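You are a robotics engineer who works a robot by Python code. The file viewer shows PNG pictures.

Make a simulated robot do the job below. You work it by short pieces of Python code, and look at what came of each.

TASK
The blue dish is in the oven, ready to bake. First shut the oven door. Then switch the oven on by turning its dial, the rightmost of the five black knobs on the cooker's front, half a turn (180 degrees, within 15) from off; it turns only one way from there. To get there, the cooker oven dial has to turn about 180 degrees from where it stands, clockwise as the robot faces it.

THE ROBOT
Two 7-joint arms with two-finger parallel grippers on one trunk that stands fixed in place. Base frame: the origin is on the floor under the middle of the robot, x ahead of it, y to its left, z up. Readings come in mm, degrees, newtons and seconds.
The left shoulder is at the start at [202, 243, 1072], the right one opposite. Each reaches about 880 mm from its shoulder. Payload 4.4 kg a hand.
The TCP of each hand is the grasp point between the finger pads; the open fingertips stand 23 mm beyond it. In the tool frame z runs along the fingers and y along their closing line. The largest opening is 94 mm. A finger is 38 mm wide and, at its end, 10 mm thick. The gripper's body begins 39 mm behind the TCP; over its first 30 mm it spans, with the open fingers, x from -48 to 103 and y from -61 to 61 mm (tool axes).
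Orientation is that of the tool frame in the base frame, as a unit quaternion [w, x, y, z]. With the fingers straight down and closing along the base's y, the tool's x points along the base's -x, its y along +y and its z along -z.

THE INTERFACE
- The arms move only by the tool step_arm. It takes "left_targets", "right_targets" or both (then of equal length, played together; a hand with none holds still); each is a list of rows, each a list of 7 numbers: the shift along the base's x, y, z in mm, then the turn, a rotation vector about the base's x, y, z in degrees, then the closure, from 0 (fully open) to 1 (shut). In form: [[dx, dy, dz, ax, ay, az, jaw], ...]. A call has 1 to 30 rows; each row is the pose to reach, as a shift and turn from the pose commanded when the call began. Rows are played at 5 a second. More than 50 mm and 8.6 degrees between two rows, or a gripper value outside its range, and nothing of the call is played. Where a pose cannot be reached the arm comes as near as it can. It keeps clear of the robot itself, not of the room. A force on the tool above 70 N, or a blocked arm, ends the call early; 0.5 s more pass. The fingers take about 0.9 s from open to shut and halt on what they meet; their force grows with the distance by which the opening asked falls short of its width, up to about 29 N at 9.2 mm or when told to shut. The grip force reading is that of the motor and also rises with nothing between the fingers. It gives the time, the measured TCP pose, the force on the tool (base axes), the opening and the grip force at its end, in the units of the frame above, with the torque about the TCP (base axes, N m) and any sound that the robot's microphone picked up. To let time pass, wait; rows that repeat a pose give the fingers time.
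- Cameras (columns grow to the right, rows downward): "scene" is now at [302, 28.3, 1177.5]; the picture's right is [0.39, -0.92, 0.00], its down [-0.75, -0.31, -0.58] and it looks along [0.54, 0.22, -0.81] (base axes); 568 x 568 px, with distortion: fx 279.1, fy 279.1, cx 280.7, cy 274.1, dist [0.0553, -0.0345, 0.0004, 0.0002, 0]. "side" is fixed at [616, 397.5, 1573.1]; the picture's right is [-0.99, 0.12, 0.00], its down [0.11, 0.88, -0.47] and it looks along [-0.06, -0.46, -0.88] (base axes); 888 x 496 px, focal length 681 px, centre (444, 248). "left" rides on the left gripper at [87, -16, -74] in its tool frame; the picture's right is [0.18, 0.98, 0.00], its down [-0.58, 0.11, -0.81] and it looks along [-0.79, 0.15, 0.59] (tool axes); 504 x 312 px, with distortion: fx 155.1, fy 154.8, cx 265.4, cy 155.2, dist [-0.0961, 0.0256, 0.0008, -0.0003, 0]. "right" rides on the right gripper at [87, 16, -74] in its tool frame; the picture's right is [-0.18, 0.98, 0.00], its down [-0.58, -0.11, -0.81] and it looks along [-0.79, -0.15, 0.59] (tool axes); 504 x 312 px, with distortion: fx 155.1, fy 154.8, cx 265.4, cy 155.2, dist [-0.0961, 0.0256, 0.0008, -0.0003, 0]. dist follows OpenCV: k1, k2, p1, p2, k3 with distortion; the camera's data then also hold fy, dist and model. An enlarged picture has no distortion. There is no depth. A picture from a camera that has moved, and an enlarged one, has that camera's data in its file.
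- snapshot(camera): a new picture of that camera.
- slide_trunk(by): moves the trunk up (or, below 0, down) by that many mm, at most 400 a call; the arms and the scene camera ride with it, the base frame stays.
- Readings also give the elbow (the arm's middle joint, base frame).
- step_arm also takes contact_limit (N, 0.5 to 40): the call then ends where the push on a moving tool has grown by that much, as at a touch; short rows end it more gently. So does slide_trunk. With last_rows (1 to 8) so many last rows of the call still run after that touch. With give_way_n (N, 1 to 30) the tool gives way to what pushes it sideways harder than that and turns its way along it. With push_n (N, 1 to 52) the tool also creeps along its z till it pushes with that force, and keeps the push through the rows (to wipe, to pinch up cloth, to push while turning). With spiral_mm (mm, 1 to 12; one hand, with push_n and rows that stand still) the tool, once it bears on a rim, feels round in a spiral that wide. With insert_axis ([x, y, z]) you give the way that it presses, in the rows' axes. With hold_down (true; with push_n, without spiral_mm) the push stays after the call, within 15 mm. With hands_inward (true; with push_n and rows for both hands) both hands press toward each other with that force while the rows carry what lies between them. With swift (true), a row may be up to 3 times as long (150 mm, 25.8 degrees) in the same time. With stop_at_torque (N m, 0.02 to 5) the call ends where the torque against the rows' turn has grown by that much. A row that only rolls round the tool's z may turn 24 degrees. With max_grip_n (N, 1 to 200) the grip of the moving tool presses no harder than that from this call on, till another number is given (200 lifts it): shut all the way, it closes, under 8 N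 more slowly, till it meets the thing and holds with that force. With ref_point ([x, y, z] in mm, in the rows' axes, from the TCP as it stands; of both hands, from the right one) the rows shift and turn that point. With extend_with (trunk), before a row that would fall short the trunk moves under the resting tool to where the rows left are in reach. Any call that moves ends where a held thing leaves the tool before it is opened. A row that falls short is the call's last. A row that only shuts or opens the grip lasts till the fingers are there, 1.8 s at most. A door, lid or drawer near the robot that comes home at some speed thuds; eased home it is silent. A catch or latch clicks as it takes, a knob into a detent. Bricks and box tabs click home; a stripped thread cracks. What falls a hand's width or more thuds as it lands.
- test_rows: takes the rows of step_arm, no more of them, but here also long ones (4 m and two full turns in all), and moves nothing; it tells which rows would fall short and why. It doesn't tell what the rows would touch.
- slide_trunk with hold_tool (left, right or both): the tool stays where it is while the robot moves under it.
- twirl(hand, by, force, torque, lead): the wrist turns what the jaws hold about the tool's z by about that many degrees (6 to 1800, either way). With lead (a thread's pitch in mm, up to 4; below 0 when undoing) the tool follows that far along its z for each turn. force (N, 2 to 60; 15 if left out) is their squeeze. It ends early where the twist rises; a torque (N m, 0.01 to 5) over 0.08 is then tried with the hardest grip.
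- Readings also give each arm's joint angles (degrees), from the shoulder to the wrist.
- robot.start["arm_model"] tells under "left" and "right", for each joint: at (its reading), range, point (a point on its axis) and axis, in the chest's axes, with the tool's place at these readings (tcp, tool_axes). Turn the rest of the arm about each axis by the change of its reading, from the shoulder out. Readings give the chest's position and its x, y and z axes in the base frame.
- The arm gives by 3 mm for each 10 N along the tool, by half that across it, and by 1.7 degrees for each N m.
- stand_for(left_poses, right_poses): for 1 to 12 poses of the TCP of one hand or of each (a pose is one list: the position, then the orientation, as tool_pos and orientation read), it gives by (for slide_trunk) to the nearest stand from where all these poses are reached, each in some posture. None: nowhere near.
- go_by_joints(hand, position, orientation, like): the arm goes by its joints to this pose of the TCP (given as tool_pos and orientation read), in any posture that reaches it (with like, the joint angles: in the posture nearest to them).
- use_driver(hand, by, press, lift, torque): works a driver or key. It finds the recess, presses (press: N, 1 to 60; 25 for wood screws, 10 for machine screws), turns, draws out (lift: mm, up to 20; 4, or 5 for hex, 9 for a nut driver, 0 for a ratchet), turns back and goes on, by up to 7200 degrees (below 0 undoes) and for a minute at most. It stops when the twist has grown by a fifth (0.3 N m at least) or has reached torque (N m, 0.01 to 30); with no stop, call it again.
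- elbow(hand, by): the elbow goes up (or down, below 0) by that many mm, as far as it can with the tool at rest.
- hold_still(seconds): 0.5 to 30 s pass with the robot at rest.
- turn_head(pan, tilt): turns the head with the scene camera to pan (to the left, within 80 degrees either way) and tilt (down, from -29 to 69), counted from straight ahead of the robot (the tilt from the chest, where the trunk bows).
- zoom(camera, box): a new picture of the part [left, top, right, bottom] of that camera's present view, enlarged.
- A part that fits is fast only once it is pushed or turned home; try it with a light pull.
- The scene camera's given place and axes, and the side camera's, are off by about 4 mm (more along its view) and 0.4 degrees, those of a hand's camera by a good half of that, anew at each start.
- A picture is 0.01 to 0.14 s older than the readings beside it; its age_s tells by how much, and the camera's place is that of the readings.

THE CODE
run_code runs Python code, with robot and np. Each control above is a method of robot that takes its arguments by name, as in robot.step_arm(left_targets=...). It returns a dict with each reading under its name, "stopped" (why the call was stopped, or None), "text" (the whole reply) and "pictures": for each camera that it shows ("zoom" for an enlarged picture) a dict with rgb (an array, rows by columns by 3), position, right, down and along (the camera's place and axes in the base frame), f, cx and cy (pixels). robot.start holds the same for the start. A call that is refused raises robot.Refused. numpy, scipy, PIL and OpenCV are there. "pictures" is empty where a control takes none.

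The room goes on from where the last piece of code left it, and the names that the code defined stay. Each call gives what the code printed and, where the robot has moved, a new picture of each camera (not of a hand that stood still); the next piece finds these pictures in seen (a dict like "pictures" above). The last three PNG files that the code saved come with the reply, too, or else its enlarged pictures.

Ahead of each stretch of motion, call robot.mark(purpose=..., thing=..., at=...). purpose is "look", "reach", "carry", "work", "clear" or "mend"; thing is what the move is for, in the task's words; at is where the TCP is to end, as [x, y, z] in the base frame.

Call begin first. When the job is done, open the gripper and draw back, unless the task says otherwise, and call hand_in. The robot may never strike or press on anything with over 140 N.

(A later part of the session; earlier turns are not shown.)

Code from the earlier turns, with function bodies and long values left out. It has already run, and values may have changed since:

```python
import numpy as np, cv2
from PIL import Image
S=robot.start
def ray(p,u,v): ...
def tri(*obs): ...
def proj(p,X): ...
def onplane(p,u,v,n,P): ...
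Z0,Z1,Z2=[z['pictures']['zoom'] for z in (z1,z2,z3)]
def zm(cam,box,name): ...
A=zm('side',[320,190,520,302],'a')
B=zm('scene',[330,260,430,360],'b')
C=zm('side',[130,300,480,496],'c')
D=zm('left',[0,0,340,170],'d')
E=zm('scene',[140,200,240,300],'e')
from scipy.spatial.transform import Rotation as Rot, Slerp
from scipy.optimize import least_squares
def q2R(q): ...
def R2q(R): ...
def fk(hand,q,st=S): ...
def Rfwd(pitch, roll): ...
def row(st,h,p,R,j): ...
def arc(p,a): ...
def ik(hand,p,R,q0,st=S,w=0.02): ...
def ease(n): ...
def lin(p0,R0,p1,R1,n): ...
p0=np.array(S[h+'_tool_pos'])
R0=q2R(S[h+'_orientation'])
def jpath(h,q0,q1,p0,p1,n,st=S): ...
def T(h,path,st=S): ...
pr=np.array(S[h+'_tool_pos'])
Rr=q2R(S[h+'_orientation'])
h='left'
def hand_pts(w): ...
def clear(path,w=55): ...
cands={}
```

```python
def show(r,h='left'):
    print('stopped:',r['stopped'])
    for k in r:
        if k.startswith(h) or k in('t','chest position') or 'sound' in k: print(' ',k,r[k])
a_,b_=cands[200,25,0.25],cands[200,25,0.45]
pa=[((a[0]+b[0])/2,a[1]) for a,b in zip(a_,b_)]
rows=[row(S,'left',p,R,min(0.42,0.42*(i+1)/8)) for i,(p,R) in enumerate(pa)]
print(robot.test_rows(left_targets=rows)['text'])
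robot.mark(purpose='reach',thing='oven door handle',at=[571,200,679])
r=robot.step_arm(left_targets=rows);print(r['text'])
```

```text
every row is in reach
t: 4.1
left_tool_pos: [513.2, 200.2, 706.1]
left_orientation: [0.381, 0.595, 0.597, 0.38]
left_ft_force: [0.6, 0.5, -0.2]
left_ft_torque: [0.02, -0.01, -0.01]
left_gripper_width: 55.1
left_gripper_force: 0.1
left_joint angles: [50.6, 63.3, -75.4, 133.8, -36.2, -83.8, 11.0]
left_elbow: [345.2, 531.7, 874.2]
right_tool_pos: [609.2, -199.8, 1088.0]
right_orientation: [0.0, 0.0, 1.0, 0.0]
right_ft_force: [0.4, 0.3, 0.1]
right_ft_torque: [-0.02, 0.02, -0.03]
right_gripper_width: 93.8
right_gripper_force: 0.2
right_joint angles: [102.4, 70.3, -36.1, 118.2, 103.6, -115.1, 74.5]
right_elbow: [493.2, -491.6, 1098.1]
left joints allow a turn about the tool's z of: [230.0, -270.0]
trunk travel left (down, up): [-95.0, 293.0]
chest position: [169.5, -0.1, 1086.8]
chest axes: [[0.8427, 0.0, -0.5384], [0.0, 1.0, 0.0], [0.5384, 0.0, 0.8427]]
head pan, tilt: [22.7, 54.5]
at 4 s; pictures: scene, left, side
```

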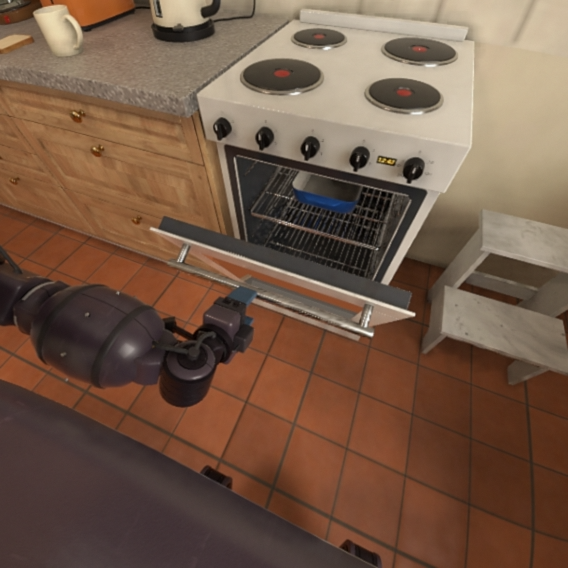

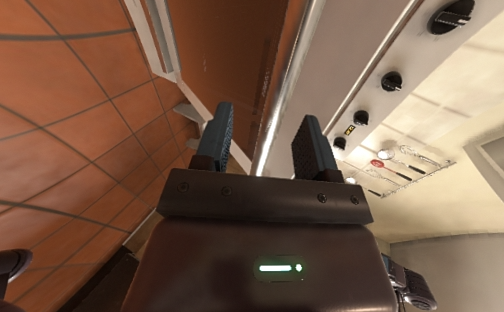

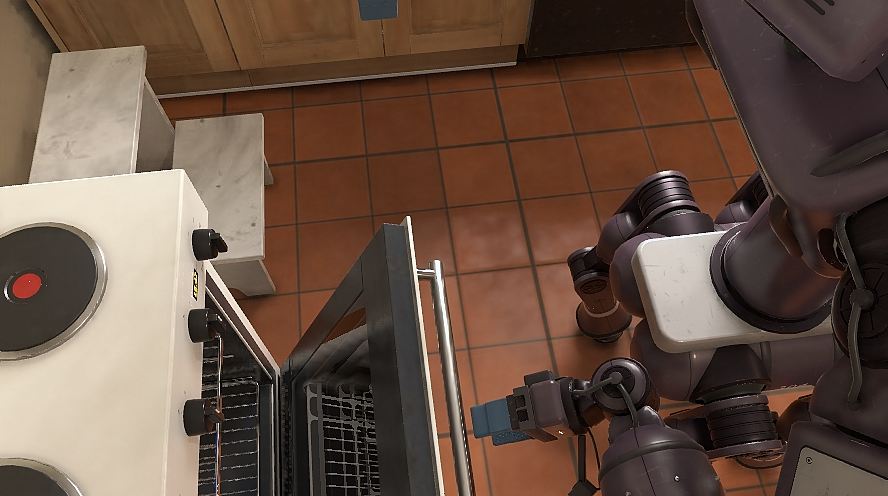

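```python
L1=seen['left'];st=r
I=robot.zoom(camera='left',box=[180,0,420,150])['pictures']['zoom']
def over(p,pts,name,sc=2,col=(0,255,0)):
    im=cv2.resize(p['rgb'],None,fx=sc,fy=sc,interpolation=cv2.INTER_CUBIC)
    if len(pts):
        for u,v in proj(p,pts):
            if abs(u)<5000 and abs(v)<5000: cv2.circle(im,(int(round((u+.5)*sc-.5)),int(round((v+.5)*sc-.5))),2,col,-1)
    Image.fromarray(im).save(name+'.png')
pts=[[571,y,679] for y in range(-40,400,20)]+[[603,y,735] for y in range(-100,460,20)]
over(I,pts,'i')
J=robot.zoom(camera='side',box=[380,350,620,485])['pictures']['zoom']
Rl=q2R(st['left_orientation']);pl=np.array(st['left_tool_pos'])
tips=[pl+Rl.apply([x,y,23]) for x in(-19,19) for y in(-27.5,27.5,37.5)]
over(J,pts+tips,'j',1)
```

```text
at 4 s; pictures: i.png, j.png
```

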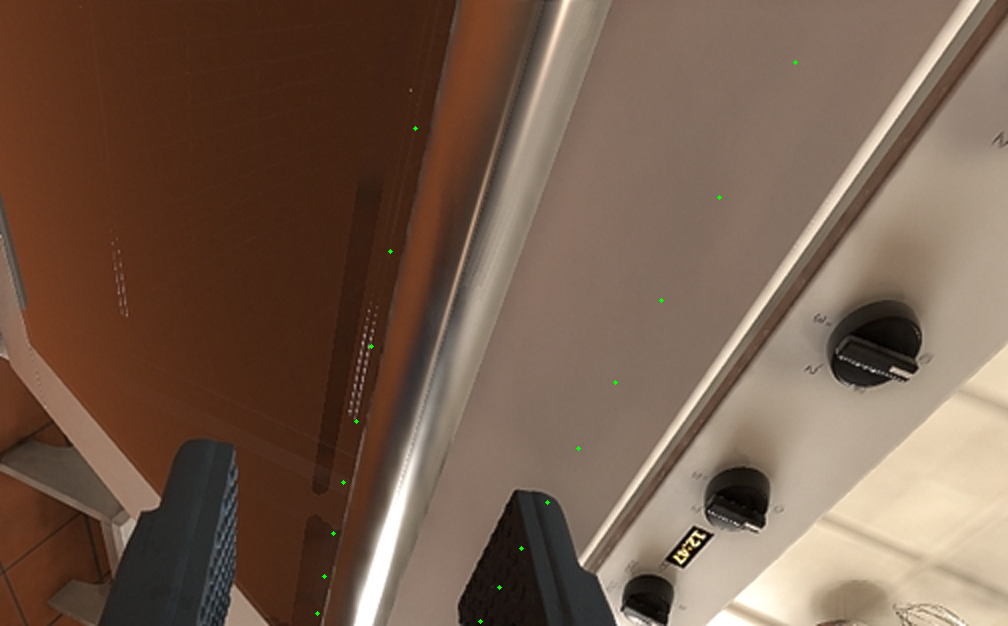

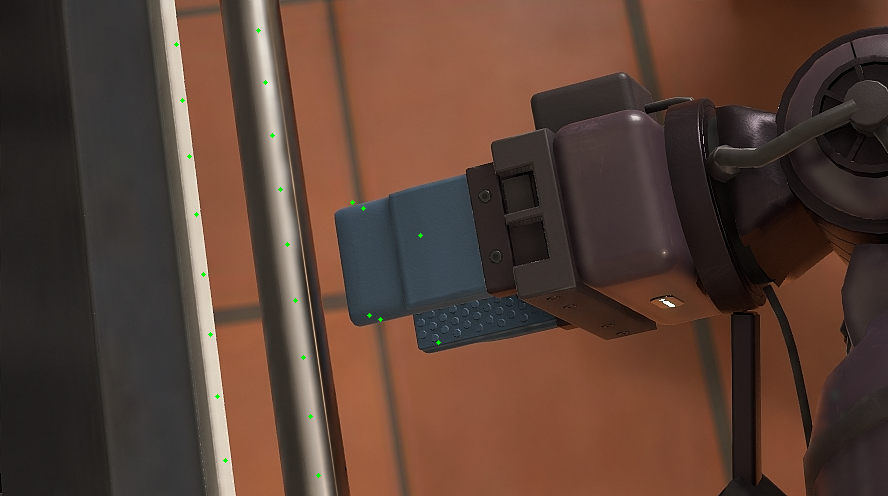

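```python
def ang(p,u,v):
    o,d=ray(p,u,v);return np.degrees(np.arctan2(d[2],d[0]))
lo=[ang(I,u/2,v/2) for u,v in((457,2),(392,290),(325,622))];hi=[ang(I,u/2,v/2) for u,v in((610,2),(502,300),(390,622))]
print(lo,hi,I['position'])
a1=(np.mean(lo)+np.mean(hi))/2;ha=(np.mean(hi)-np.mean(lo))/2
a2=np.mean([ang(D,*uv) for uv in((100,64),(250,95.5),(420,130))]);print(a2,D['position'])
a3=np.mean([ang(J,*uv) for uv in((250,2),(316,494))])
def x2(o1,a1,o2,a2):
    d=lambda a:np.array([np.cos(np.radians(a)),np.sin(np.radians(a))])
    o1=np.array(o1)[[0,2]];o2=np.array(o2)[[0,2]]
    t=np.linalg.solve(np.c_[d(a1),-d(a2)],o2-o1);return o1+t[0]*d(a1),t[0]
c,t=x2(I['position'],a1,D['position'],a2);print(c,t*np.sin(np.radians(ha)))
c,t=x2(I['position'],a1,J['position']+[-5.5,0,0],a3);print(c,t*np.sin(np.radians(ha)))
e1=np.mean([ang(I,u/2,v/2) for u,v in((968,2),(750,320),(590,555))]);e3=np.mean([ang(J,*uv) for uv in((175,2),(233,494))])
print('door edge',x2(I['position'],e1,J['position']+[-5.5,0,0],e3))
print('knob4 mark',tri((I,751/2,526/2),(Z0,88,181)),tri((I,751/2,526/2),(Z1,443,457)))
print('door slope',[onplane(L1,u,v,[0,1,0],[0,-99,0]) for u,v in((181,81),(208,117),(240,156))])
```

```text
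[np.float64(-17.525283515506995), np.float64(-17.72197458707698), np.float64(-17.058558216396424)] [np.float64(-8.030135277535143), np.float64(-8.084896988932766), np.float64(-7.564214370966)] [438.9 287.3 723.6]
-69.64914088731054 [ 430.3  318.8 1061.4]
[566.2 695. ] 10.85286425356524
[567.9 694.6] 10.998901798929849
door edge (array([596.4, 753.3]), np.float64(160.2899136606843))
knob4 mark (array([813.6,  83.8, 867.2]), [1.7, 1.7]) (array([824.8,  83.6, 870.7]), [3.9, 3.9])
door slope [array([894. , -99. , 182.5]), array([773.4, -99. , 420.2]), array([687.6, -99. , 602.6])]
at 4 s; pictures: none, as the robot has not moved
```

```python
HG=np.array([868,0,192.])
g=np.array([567,200,694.7]);Rg=Rfwd(10,-90)
pa=lin(pl,Rl,g,Rg,5)
tail=[(arc(g,a),Rfwd(10+a,-90)) for a in (5,10,15,20,25)]+[(arc(g,25)+[-50,0,35],Rfwd(30,-90)),([760,-23,855],Rfwd(0,-180))]+[([810,-23,855],Rfwd(0,a)) for a in (-180,-135,-90,-45,0)]+[([700,-23,855],Rfwd(0,0))]
t=T('left',pa+tail,st);print(t,arc(g,25))
if t.startswith('every'):
    rows=[row(st,'left',p,R,.42) for p,R in pa]+[row(st,'left',g,Rg,1)]
    robot.mark(purpose='reach',thing='oven door handle',at=g.tolist())
    r=robot.step_arm(left_targets=rows,max_grip_n=20);show(r);st=r
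```

```text
every row is in reach [807.7 200.  774.8]
stopped: None
  t 7.7
  left_tool_pos [565.1, 199.5, 692.3]
  left_orientation [0.454, 0.543, 0.542, 0.453]
  left_ft_force [-2.4, -2.0, -2.3]
  left_ft_torque [-0.01, -0.12, 0.04]
  left_gripper_width 21.5
  left_gripper_force 16.9
  left_joint angles [52.1, 59.6, -75.1, 121.7, -50.5, -80.4, 17.8]
  left_elbow [354.0, 514.5, 859.9]
  left joints allow a turn about the tool's z of [230.0, -280.0]
  chest position [169.7, -0.1, 1086.8]
at 8 s; pictures: scene, left, side
```

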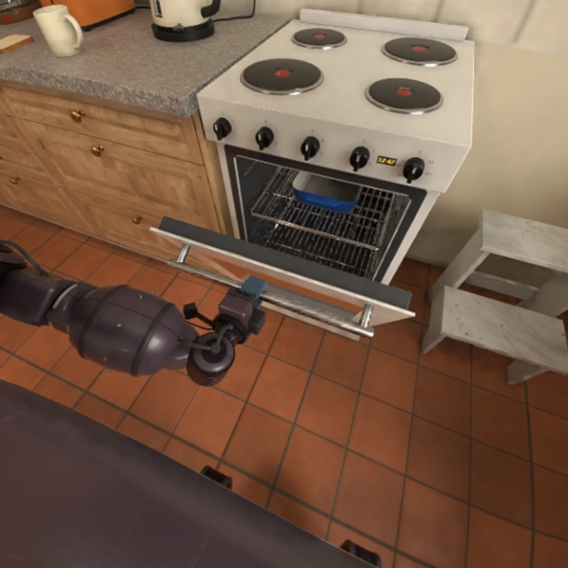

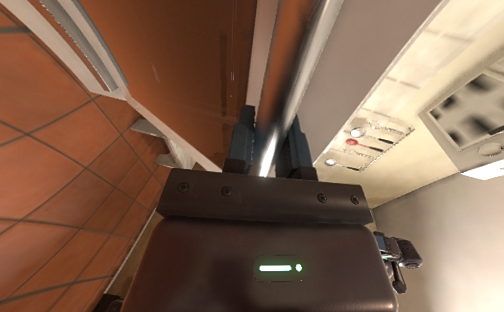

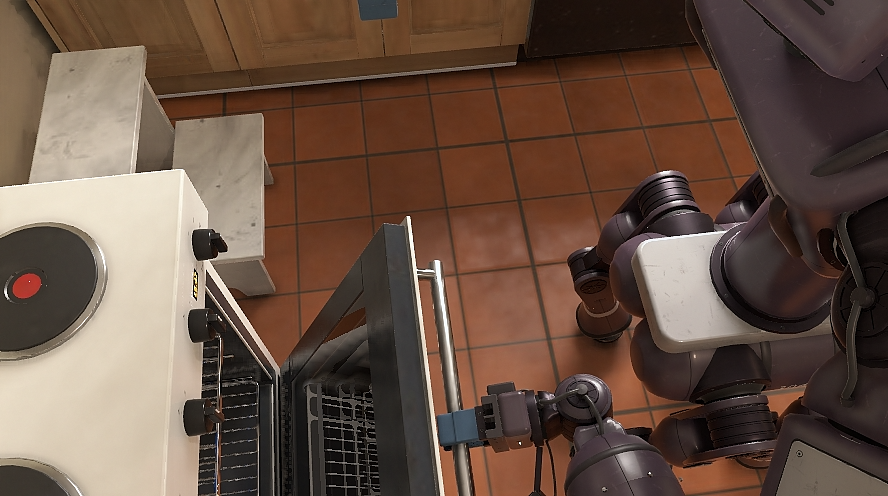

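```python
g0=np.array(st['left_tool_pos'])
rows=[[*map(float,arc(g0,21.5*s)-g0),0,float(19*s),0,1] for s in ease(13)]
robot.mark(purpose='work',thing='oven door',at=arc(g0,25).round().tolist())
r=robot.step_arm(left_targets=rows,give_way_n=10);print(r['text']);st=r
```

```text
t: 10.7
left_tool_pos: [777.3, 199.3, 766.8]
left_orientation: [0.351, 0.614, 0.613, 0.352]
left_ft_force: [11.3, 1.2, 0.6]
left_ft_torque: [-0.05, 0.2, -0.06]
left_gripper_width: 21.5
left_gripper_force: 17.7
left_joint angles: [75.1, 60.7, -63.1, 106.1, 2.2, -60.6, -3.1]
left_elbow: [458.8, 486.7, 928.7]
right_tool_pos: [609.8, -199.5, 1085.8]
right_orientation: [-0.001, 0.0, 1.0, 0.0]
right_ft_force: [-0.5, -0.6, 0.7]
right_ft_torque: [-0.01, 0.0, 0.03]
right_gripper_width: 93.8
right_gripper_force: 0.0
right_joint angles: [102.3, 70.2, -36.1, 118.2, 103.6, -115.1, 74.5]
right_elbow: [495.8, -490.5, 1094.1]
left joints allow a turn about the tool's z of: [230.0, -230.0]
trunk travel left (down, up): [-95.0, 293.0]
chest position: [170.1, -0.0, 1086.7]
chest axes: [[0.8425, 0.0, -0.5387], [0.0, 1.0, -0.0001], [0.5387, 0.0001, 0.8425]]
head pan, tilt: [22.7, 54.5]
at 11 s; pictures: scene, left, side
```

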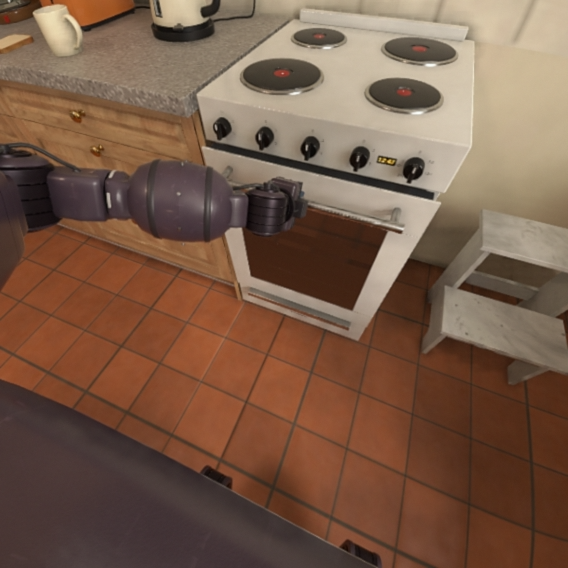

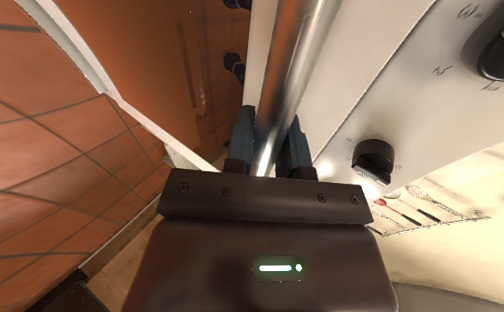

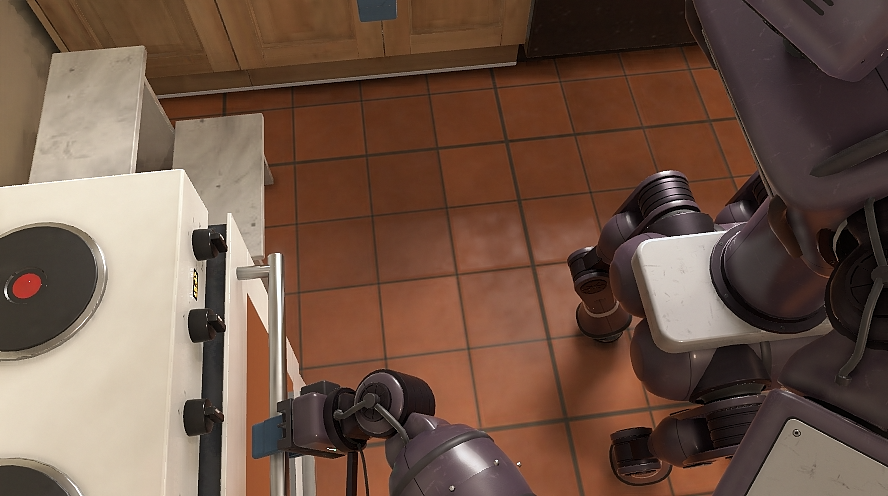

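```python
g1=np.array(st['left_tool_pos'])
print(onplane(seen['side'],230,213,[0,1,0],[0,-99.7,0]))
rows=[[*map(float,arc(g1,a)-g1),0,0,0,1] for a in np.linspace(0.48,3.84,8)]
r=robot.step_arm(left_targets=rows,contact_limit=18);print(r['text']);st=r
```

```text
[841.1 -99.7 790.6]
t: 12.8
left_tool_pos: [797.6, 199.7, 769.3]
left_orientation: [0.35, 0.615, 0.614, 0.35]
left_ft_force: [-3.3, 2.0, -3.9]
left_ft_torque: [0.0, 0.16, 0.04]
left_gripper_width: 21.6
left_gripper_force: 17.5
left_joint angles: [76.5, 59.5, -62.6, 102.5, 4.1, -58.7, -5.0]
left_elbow: [466.6, 478.5, 937.4]
right_tool_pos: [609.9, -199.5, 1089.3]
right_orientation: [0.0, 0.0, 1.0, 0.0]
right_ft_force: [0.0, 0.2, 0.2]
right_ft_torque: [-0.02, -0.03, 0.03]
right_gripper_width: 93.8
right_gripper_force: 0.1
right_joint angles: [102.5, 70.3, -36.0, 118.2, 103.7, -115.2, 74.5]
right_elbow: [496.5, -491.3, 1095.4]
left joints allow a turn about the tool's z of: [230.0, -230.0]
trunk travel left (down, up): [-95.0, 293.0]
chest position: [169.6, 0.1, 1086.8]
chest axes: [[0.8428, -0.0001, -0.5383], [0.0, 1.0, -0.0002], [0.5383, 0.0002, 0.8428]]
head pan, tilt: [22.7, 54.5]
heard: click
stopped in row 8 (left hand): the force on the tool changed by as much as was asked; the commanded pose now lies on the row's line, as far along as the tool got
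at 13 s; pictures: scene, left, side
```

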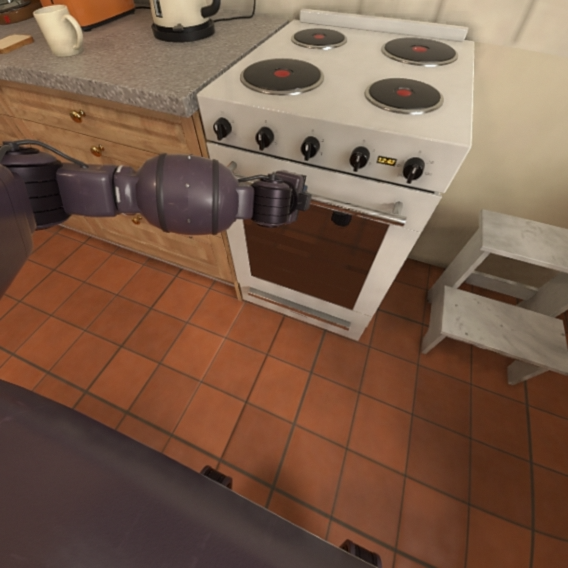

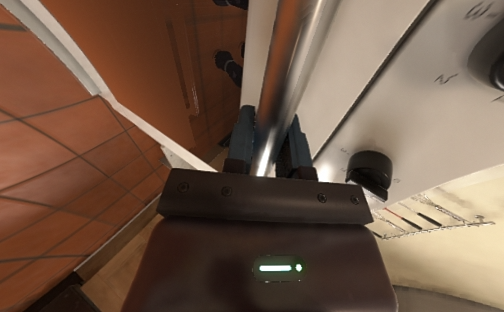

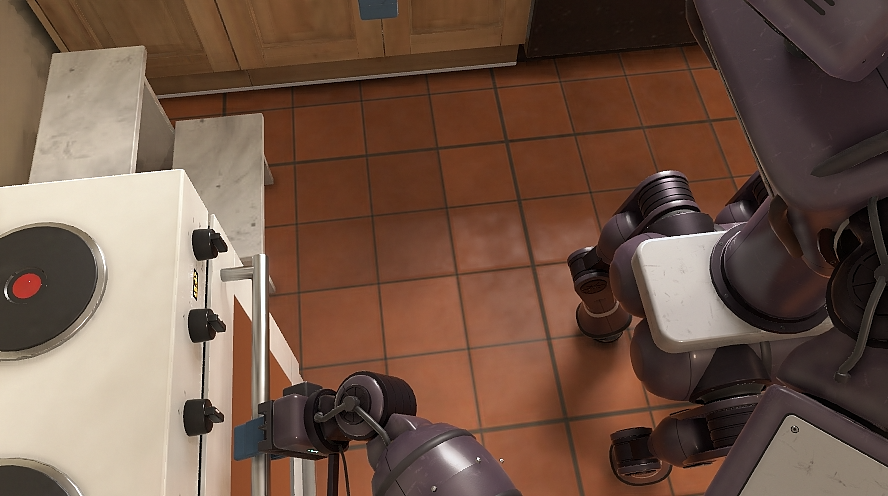

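```python
K1=zm('side',[150,190,290,270],'k1')
K2=zm('scene',[370,140,470,240],'k2')
K3=zm('scene',[310,280,400,370],'k3')
L2=seen['left']
```

```text
at 13 s; pictures: k1.png, k2.png, k3.png
```

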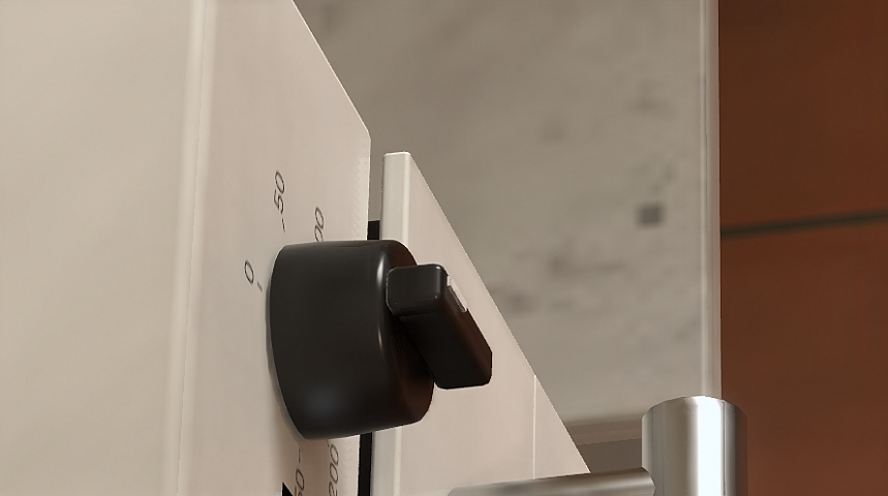

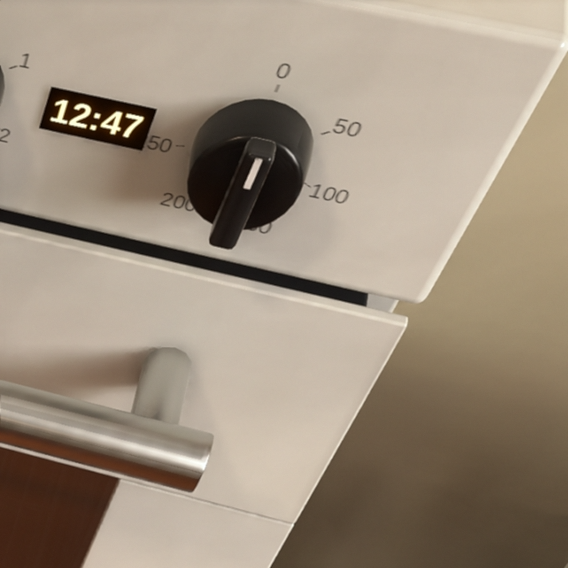

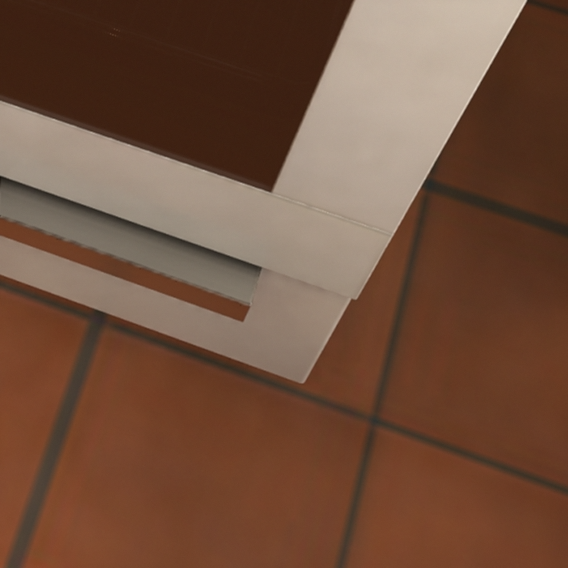

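```python
print('door corner',tri((K1,409,153),(K2,407,321)))
print('door seam',tri((K1,534,375),(K2,294,524)))
print('door bottom',onplane(K3,357,299,[0,1,0],[0,-99.7,0]),onplane(K3,305,383,[0,1,0],[0,-99.7,0]))
print('panel corner',tri((K1,370,136),(K2,423,300)))
print('handle end',tri((K1,693,420),(K2,204,462)))
print('rib top front',tri((K1,442,285),(K2,260,156)))
print('rib top base',tri((K1,389,289),(K2,262,140)))
print('rib bot front',tri((K1,491,366),(K2,222,246)))
print('mark',tri((K1,457,294),(K2,253,174)))
print('0',tri((K1,250,272),(K2,283,70)))
for uv in((247,152),(274,157),(209,240),(235,246)): print(onplane(K2,*uv,[1,0,0],[831,0,0]))
I2=robot.zoom(camera='left',box=[320,130,420,210])['pictures']['zoom'];over(I2,[],'i2')
```

```text
door corner (array([859.6, -95.2, 797. ]), [0.3, 0.3])
door seam (array([861.7, -97.2, 691.1]), [0.6, 0.6])
door bottom [861.2 -99.7 164.6] [868.5 -99.7  14. ]
panel corner (array([866.5, -97.7, 801.9]), [0.1, 0.1])
handle end (array([809.6, -46.4, 753.8]), [0.8, 0.8])
rib top front (array([831.6, -22.6, 862.8]), [0.6, 0.6])
rib top base (array([841.5, -22.4, 862.9]), [1.0, 1.0])
rib bot front (array([832. , -23.3, 827.7]), [0.9, 0.9])
mark (array([830.2, -23.1, 857.3]), [1.0, 1.0])
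0 (array([863.6, -21.8, 875.5]), [1.2, 1.2])
[831.  -17.8 863.2]
[831.  -26.3 863.5]
[831.  -17.7 828.8]
[831.  -26.5 828.9]
at 13 s; pictures: i2.png
```

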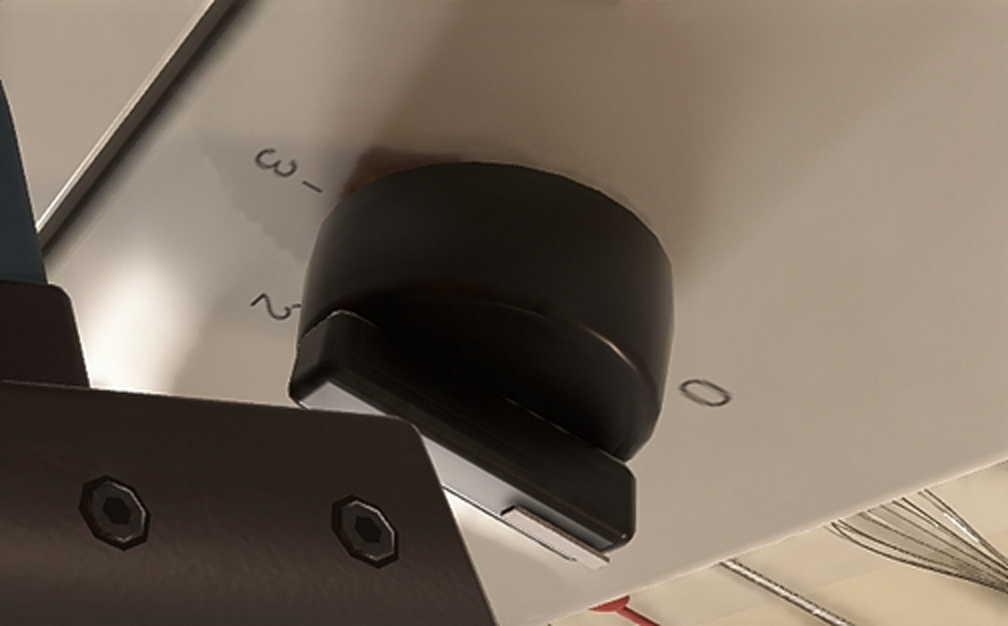

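```python
print('knob3 mark',tri((I2,553/2,538/2),(I,901/2,372/2)),tri((I2,553/2,538/2),(C,222,281)),tri((Z2,313.5,101),(C,222,281)))
print('knob3 0',tri((I2,706/2,392/2),(I,926/2,358/2)),tri((I2,706/2,392/2),(C,127,281)),tri((Z2,323.5,71),(C,127,281)))
from scipy.interpolate import CubicSpline
pl=np.array(st['left_tool_pos']);Rl=q2R(st['left_orientation'])
back=pl-52*Rl.apply([0,0,1])
pre=np.array([768,-22,856.]);Rd=Rfwd(0,-180)
def bez(P_,s):
    P_=[np.array(p,float) for p in P_]
    while len(P_)>1: P_=[a+(b-a)*s for a,b in zip(P_[:-1],P_[1:])]
    return P_[0]
sl=Slerp([0,1],Rot.concatenate([Rl,Rd]))
pa1=[(pl+(back-pl)*s,Rl) for s in (0.25,0.65,1)]
pa2=[(bez([back,back+[-25,-30,35],[715,-22,856],pre],s),sl(min(s,1))) for s in ease(15)]
tail=[([807,-22,856],Rfwd(0,a)) for a in (-180,-150,-120,-90,-60,-30,0,10)]+[([700,-22,856],Rfwd(0,10))]
print(T('left',pa1+pa2+tail,st))
for p,R in pa1+pa2:
    X=R.apply(hand_pts(42))+p
    print(p,round(np.hypot(X[:,0]-801,X[:,2]-769).min()-11),round(X[:,0].max()))
```

```text
knob3 mark (array([819.9, 185.6, 870.5]), [0.8, 0.8]) (array([823.5, 187.3, 870.3]), [4.0, 4.0]) (array([828.5, 188.9, 857.4]), [3.0, 3.0])
knob3 0 (array([854.1, 185.9, 888. ]), [1.0, 1.0]) (array([856.8, 187.7, 887.5]), [3.4, 3.4]) (array([861.1, 189.8, 876.4]), [3.1, 3.1])
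every row is in reach
[786.4 199.7 775.9] 9 822
[768.5 199.7 786.5] 13 804
[752.9 199.7 795.8] 27 788
[750.  195.4 799.9] 30 786
[746.4 187.8 805.1] 34 782
[742.5 176.1 811.1] 38 778
[738.7 160.  817.4] 43 774
[735.2 139.7 823.9] 47 770
[732.7 116.1 830.3] 51 767
[731.3  90.6 836.3] 53 764
[731.5  64.8 841.6] 55 763
[733.3  40.5 846.1] 56 764
[736.8  19.3 849.8] 56 766
[741.9   2.3 852.5] 56 769
[748.2 -10.  854.3] 56 774
[755.1 -17.5 855.4] 56 780
[762.  -21.1 855.9] 57 786
[768. -22. 856.] 58 791
at 13 s; pictures: scene, side
```

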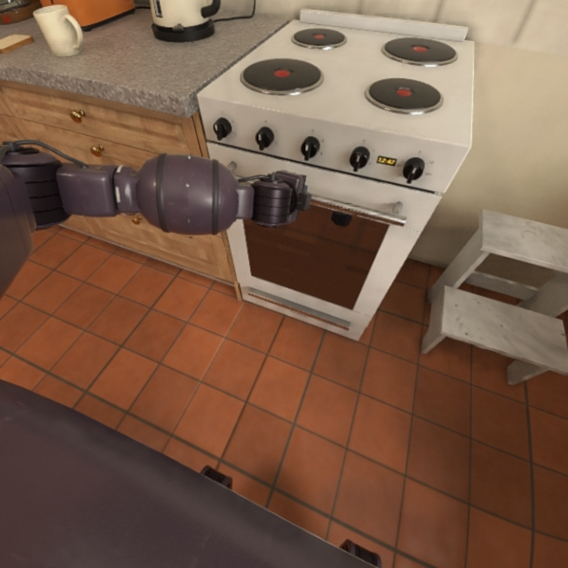

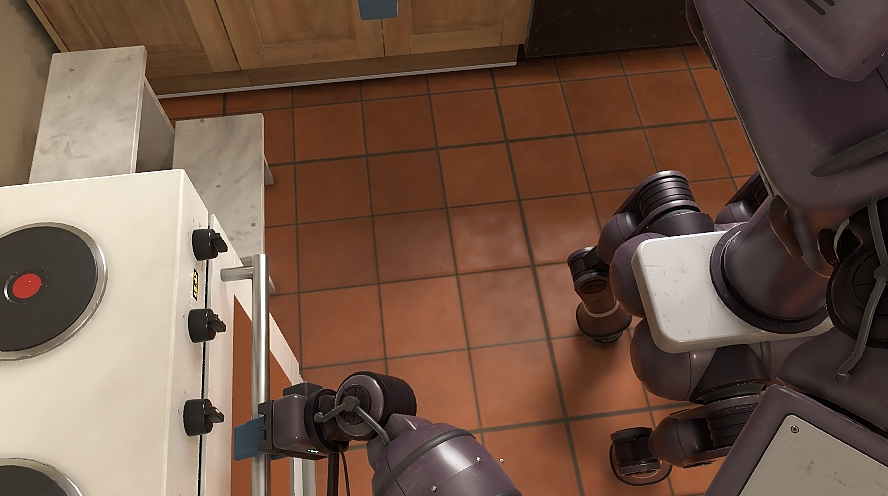

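```python
pre=np.array([768,-24,858.])
pa2=[(bez([back,back+[-25,-30,35],[715,-24,858],pre],s),sl(min(s,1))) for s in ease(15)]
robot.mark(purpose='clear',thing='oven door handle',at=back.round().tolist())
r=robot.step_arm(left_targets=[[0,0,0,0,0,0,.55]]+[row(st,'left',p,R,.55) for p,R in pa1],max_grip_n=200);show(r);st=r
if r['stopped'] is None:
    robot.mark(purpose='reach',thing='oven dial',at=[807,-24,858])
    r=robot.step_arm(left_targets=[row(st,'left',p,R,.55 if i<4 else .66) for i,(p,R) in enumerate(pa2)]);show(r);st=r
```

```text
stopped: None
  t 15.3
  left_tool_pos [752.0, 197.7, 791.7]
  left_orientation [0.351, 0.614, 0.612, 0.353]
  left_ft_force [-0.9, -0.3, 0.5]
  left_ft_torque [0.01, -0.02, -0.01]
  left_gripper_width 42.5
  left_gripper_force 0.1
  left_joint angles [74.2, 63.3, -61.2, 113.0, 3.5, -65.1, -4.1]
  left_elbow [450.8, 495.9, 942.1]
  left joints allow a turn about the tool's z of [230.0, -230.0]
  chest position [169.3, -0.1, 1086.9]
stopped: None
  t 18.8
  left_tool_pos [769.7, -22.8, 860.1]
  left_orientation [0.709, 0.0, 0.705, 0.001]
  left_ft_force [-0.2, 0.2, 0.7]
  left_ft_torque [-0.01, -0.02, -0.03]
  left_gripper_width 31.8
  left_gripper_force 0.1
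  left_joint angles [65.7, 18.4, -41.3, 97.4, -46.8, -63.9, 69.8]
  left_elbow [436.7, 264.9, 777.9]
  left joints allow a turn about the tool's z of [330.0, -120.0]
  chest position [169.7, -0.1, 1086.5]
at 19 s; pictures: scene, left, side
```

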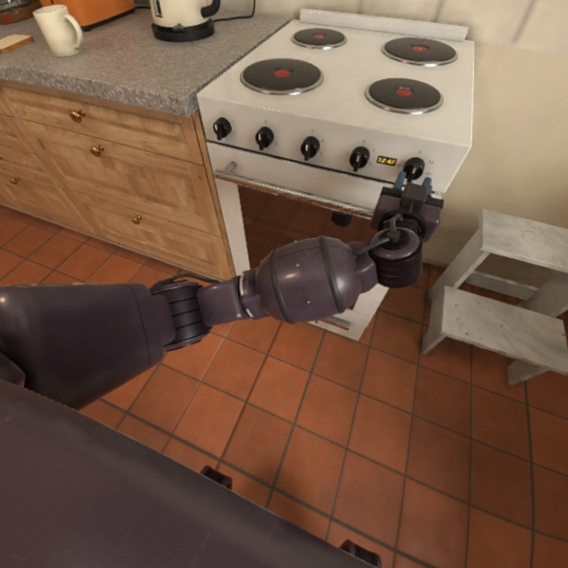

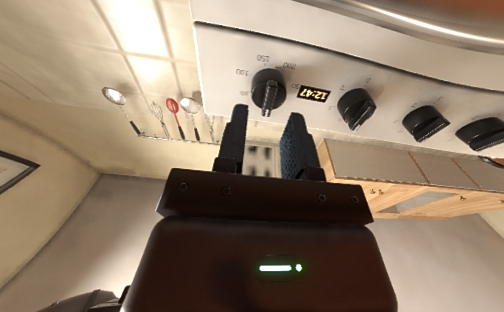

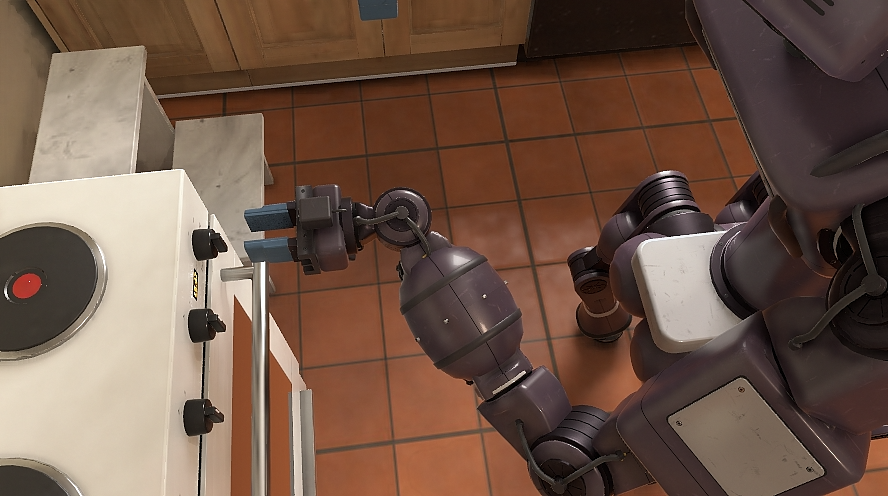

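```python
L3=seen['left']
M0=robot.zoom(camera='left',box=[200,45,360,145])['pictures']['zoom']
M1=robot.zoom(camera='side',box=[165,190,305,270])['pictures']['zoom']
M2=robot.zoom(camera='scene',box=[370,135,460,225])['pictures']['zoom']
pl=np.array(st['left_tool_pos']);Rl=q2R(st['left_orientation'])
tips=[pl+Rl.apply([x,y,23]) for x in(-19,19) for y in(-15.9,15.9)]
over(M0,tips,'m0');over(M1,tips,'m1',1);over(M2,tips,'m2',1)
```

```text
at 19 s; pictures: m0.png, m1.png, m2.png
```

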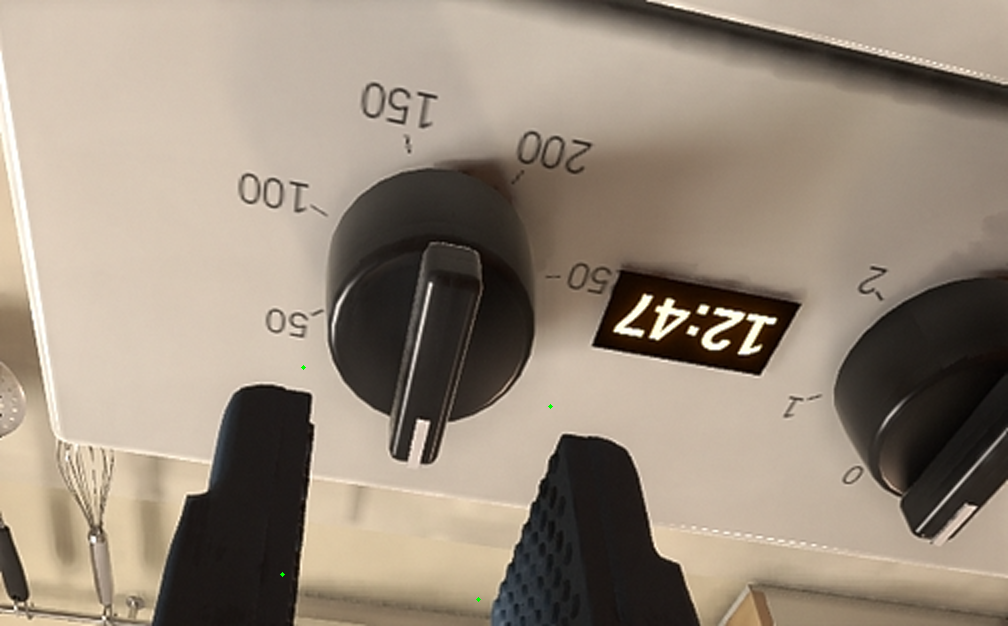

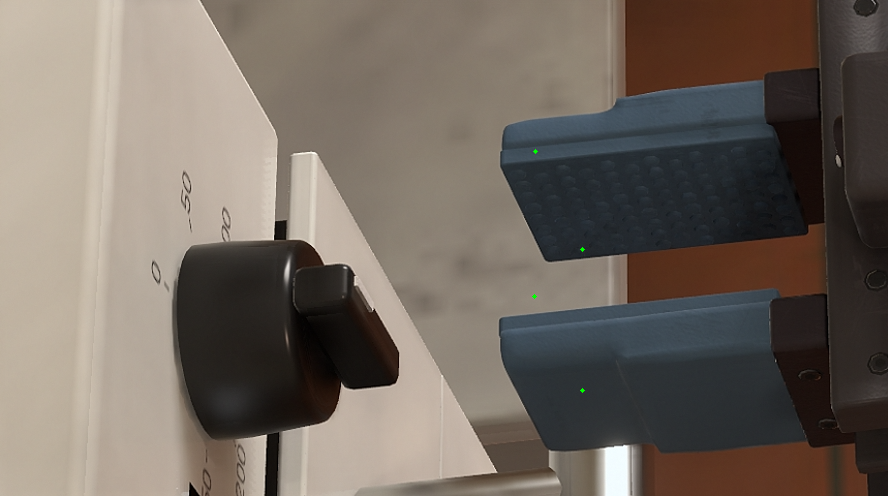

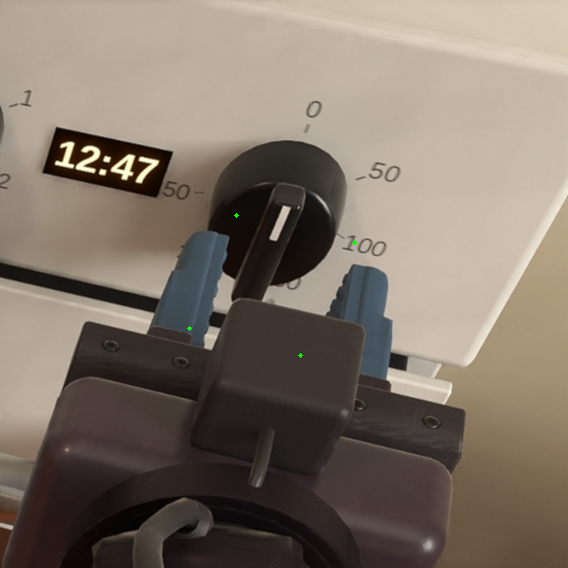

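```python
tR=tri((M1,501,163),(M2,351,266));tL=tri((M1,499,318),(M2,229,236));print(tR,tL,np.array(tips))
print('bottom of R tip',onplane(M1,546,261,[0,1,0],tR[0]))
mid=(tR[0]+tL[0])/2;print('tip top mid',mid,'nominal',pl+Rl.apply([-18,0,23]))
print('mark',tri((M0,418/2,441/2),(M2,280,223)),tri((M0,418/2,441/2),(M1,363,294)),tri((M1,363,294),(M2,280,223)))
for x in (821,823,825):
    print(x,onplane(M0,453/2,282/2,[1,0,0],[x,0,0]),onplane(M0,413/2,462/2,[1,0,0],[x,0,0]))
for nm,a,b in (('clockTL',(761,375),(56,127)),('clockTR',(593,346),(173,152)),('clockBL',(802,303),(42,171)),('50',(287,323),(384,173)),('100',(274,193),(365,246))):
    print(nm,tri((M0,a[0]/2,a[1]/2),(M2,*b)))
print('knob4 mark',tri((M0,955/2,523/2),(I,751/2,526/2)))
# panel yaw from its top edge in the hand camera
o,d1=ray(M0,100/2,447/2);o,d2=ray(M0,1000/2,562/2);n=np.cross(d1,d2);e=np.cross(n,[0,0,1]);print(np.degrees(np.arctan2(e[0],e[1])))
```

```text
(array([801.6, -42.9, 867.3]), [1.2, 1.2]) (array([801.6,  -8.6, 867.7]), [0.9, 0.9]) [[792.6 -38.7 879.2]
 [792.6  -6.9 879.3]
 [792.8 -38.6 841.2]
 [792.8  -6.8 841.3]]
bottom of R tip [802.5 -42.9 830.8]
tip top mid [801.6 -25.8 867.5] nominal [792.6 -22.8 878.2]
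mark (array([813.9, -19.8, 866.7]), [0.8, 0.8]) (array([825.5, -15.8, 874.7]), [1.6, 1.6]) (array([830.3, -23. , 857.6]), [1.0, 1.0])
821 [821.  -18.4 842.7] [821.  -17.9 876.9]
823 [823.  -18.1 843.9] [823.  -17.6 878.5]
825 [825.  -17.8 845. ] [825.  -17.3 880.2]
clockTL (array([844.6,  48.5, 863.2]), [0.8, 0.8])
clockTR (array([844.4,  13.6, 863.2]), [0.0, 0.0])
clockBL (array([844.8,  48.5, 848.1]), [0.9, 0.9])
50 (array([845.8, -43.9, 870. ]), [1.2, 1.2])
100 (array([845.1, -47.8, 846.8]), [1.4, 1.4])
knob4 mark (array([817.4,  83.3, 869.5]), [0.1, 0.1])
1.212102699622059
at 19 s; pictures: none, as the robot has not moved
```

```python
cam_of={id(p):0 for p in (Z0,Z2,B,E,K2,M2)};cam_of.update({id(p):1 for p in (Z1,A,C,K1,M1,J)});cam_of.update({id(p):2 for p in (D,I,I2,M0)})
obs={
'mark':[(M0,209,220.5),(M2,280,223),(M1,363,294)],
'ribtop':[(M0,206.5,230.5),(M2,286,202),(M1,349,285)],
'ribbot':[(M0,226.5,141),(M1,398,366),(K2,222,246)],
'cTL':[(M0,380.5,187.5),(M2,56,127),(Z1,346,375)],
'cTR':[(M0,296.5,173),(M2,173,152),(Z1,353,278)],
'cBL':[(M0,401,151.5),(M2,42,171),(Z1,362,394)],
'50':[(M0,143.5,161.5),(M2,384,173),(M1,187,188)],
'k4':[(M0,477.5,261.5),(I,375.5,263),(Z0,88,181),(Z1,443,457)],
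'k4_0':[(M0,426,238),(I,389.5,254.5),(Z0,114,99),(Z1,317,449)],
'k3':[(I2,276.5,269),(I,450.5,186),(C,222,281),(Z2,313.5,101)],
'k3_0':[(I2,353,196),(I,463,179),(C,127,281),(Z2,323.5,71)],
'dR':[(A,392,117),(B,481,308),(D,23,98)],
'dL':[(E,61,162),(D,454,177)],
'dLi':[(E,138,92),(D,440,198)],
}
names=list(obs);X0=np.array([tri(*obs[n])[0] for n in names])
def pe(p,X,e):
    c=np.array([p['right'],p['down'],p['along']])@(X-p['position'])
    c=Rot.from_rotvec(e[3:],degrees=True).apply(c+e[:3])
    return np.array([p['f']*c[0]/c[2]+p['cx'],p['f']*c[1]/c[2]+p['cy']])
def res(v):
    e=v[:18].reshape(3,6);hw,ho,tz=v[18:21];X=v[21:].reshape(-1,3);o=[]
    for n,x in zip(names,X):
        for p,u,w in obs[n]: o+=list((pe(p,x,e[cam_of[id(p)]])-[u,w])/1.5)
    for p,u,w,sx,sy in ((M1,501,163,-1,-1),(M2,351,266,-1,-1),(M1,499,318,-1,1),(M2,229,236,-1,1),(M1,546,261,1,-1),(M0,155.5,196,1,-1),(M0,281,217.5,1,1)):
        o+=list((pe(p,pl+Rl.apply([sx*hw,sy*ho,tz]),e[cam_of[id(p)]])-[u,w])/2.5)
    o+=list((e/np.array([[3,3,6,.35,.35,.35]]*2+[[1.7,1.7,3,.2,.2,.2]])).ravel())+[(hw-18.5)/1,(ho-16.5)/1,(tz-22.5)/1]
    return np.array(o)
sol=least_squares(res,np.r_[np.zeros(18),18.5,16.5,23,X0.ravel()],loss='soft_l1')
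print(np.sqrt(np.mean(sol.fun**2)));print(sol.x[:18].reshape(3,6).round(2),sol.x[18:21])
XX=dict(zip(names,sol.x[21:].reshape(-1,3)))
for n in names:print(n,XX[n])
print((XX['ribtop']+XX['ribbot'])/2)
```

```text
0.5083478834588704
[[ 2.   1.3 -0.6 -0.6 -0.1 -0.4]
 [-0.9  0.1  2.8 -0.3 -0.5  0.2]
 [ 1.   1.6  2.8  0.1  0.1  0.1]] [18.4 16.7 22.3]
mark [820.  -20.  869.1]
ribtop [821.2 -19.3 874.6]
ribbot [821.2 -20.1 840.3]
cTL [852.3  50.2 865.2]
cTR [851.9  14.5 865.1]
cBL [852.3  50.2 849.8]
50 [853.1 -45.3 872.1]
k4 [819.9  84.  868.9]
k4_0 [853.   84.5 886.5]
k3 [819.5 187.7 868.9]
k3_0 [852.7 188.5 885.6]
dR [596.  -91.8 752.6]
dL [594.1 449.6 753. ]
dLi [632.1 440.3 758.8]
[821.2 -19.7 857.5]
at 19 s; pictures: none, as the robot has not moved
```

```python
gd=np.array([807,-19.7,857.4]);Rd=Rfwd(0,-180)
pa=lin(pl,Rl,gd,Rd,5)
t=T('left',pa+[(gd,Rfwd(0,a)) for a in range(-165,16,15)],st);print(t)
if t.startswith('every'):
    robot.mark(purpose='reach',thing='oven dial',at=gd.tolist())
    r=robot.step_arm(left_targets=[row(st,'left',p,R,.74) for p,R in pa],contact_limit=5);show(r);st=r
    N1=zm('side',[165,190,305,270],'n1');N0=zm('left',[200,65,360,165],'n0');N2=zm('scene',[370,135,460,225],'n2')
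```

```text
left hand would fall short: row 18 (row 18: the arm would meet the robot's body; short by 0.0 mm and 38.0 degrees; another posture of the arm reaches the last pose; with extend_with the robot looks for a place from which the rows
at 19 s; pictures: scene, side
```

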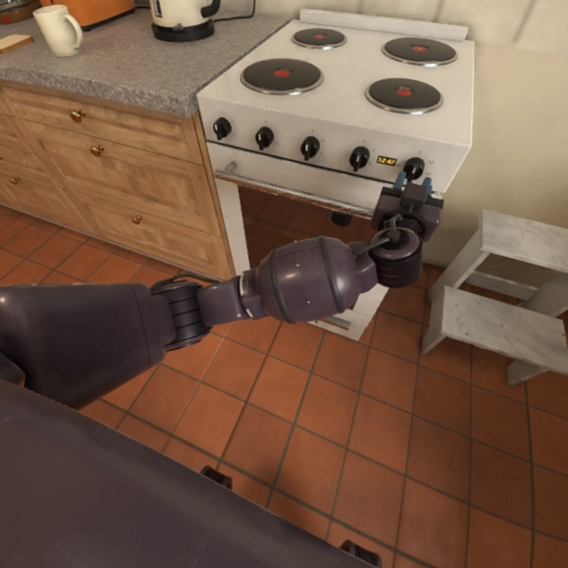

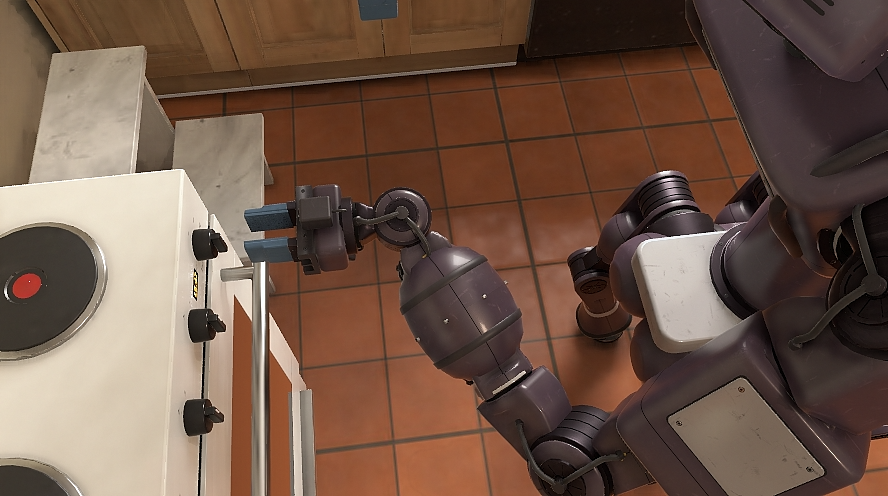

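```python
robot.mark(purpose='reach',thing='oven dial',at=gd.tolist())
r=robot.step_arm(left_targets=[row(st,'left',p,R,.74) for p,R in pa],contact_limit=5);show(r);st=r
N1=zm('side',[165,190,305,270],'n1');N0=zm('left',[200,65,360,165],'n0');N2=zm('scene',[370,135,460,225],'n2')
```

```text
stopped: None
  t 20.6
  left_tool_pos [807.2, -20.2, 856.6]
  left_orientation [0.707, -0.002, 0.707, 0.0]
  left_ft_force [0.0, 0.1, -0.7]
  left_ft_torque [-0.03, 0.04, -0.04]
  left_gripper_width 24.9
  left_gripper_force 0.0
  left_joint angles [69.1, 18.4, -40.1, 90.6, -45.2, -60.3, 72.3]
  left_elbow [454.0, 259.9, 787.9]
  left joints allow a turn about the tool's z of [330.0, -120.0]
  chest position [169.8, -0.1, 1086.4]
at 21 s; pictures: scene, left, side, n1.png, n0.png, n2.png
```

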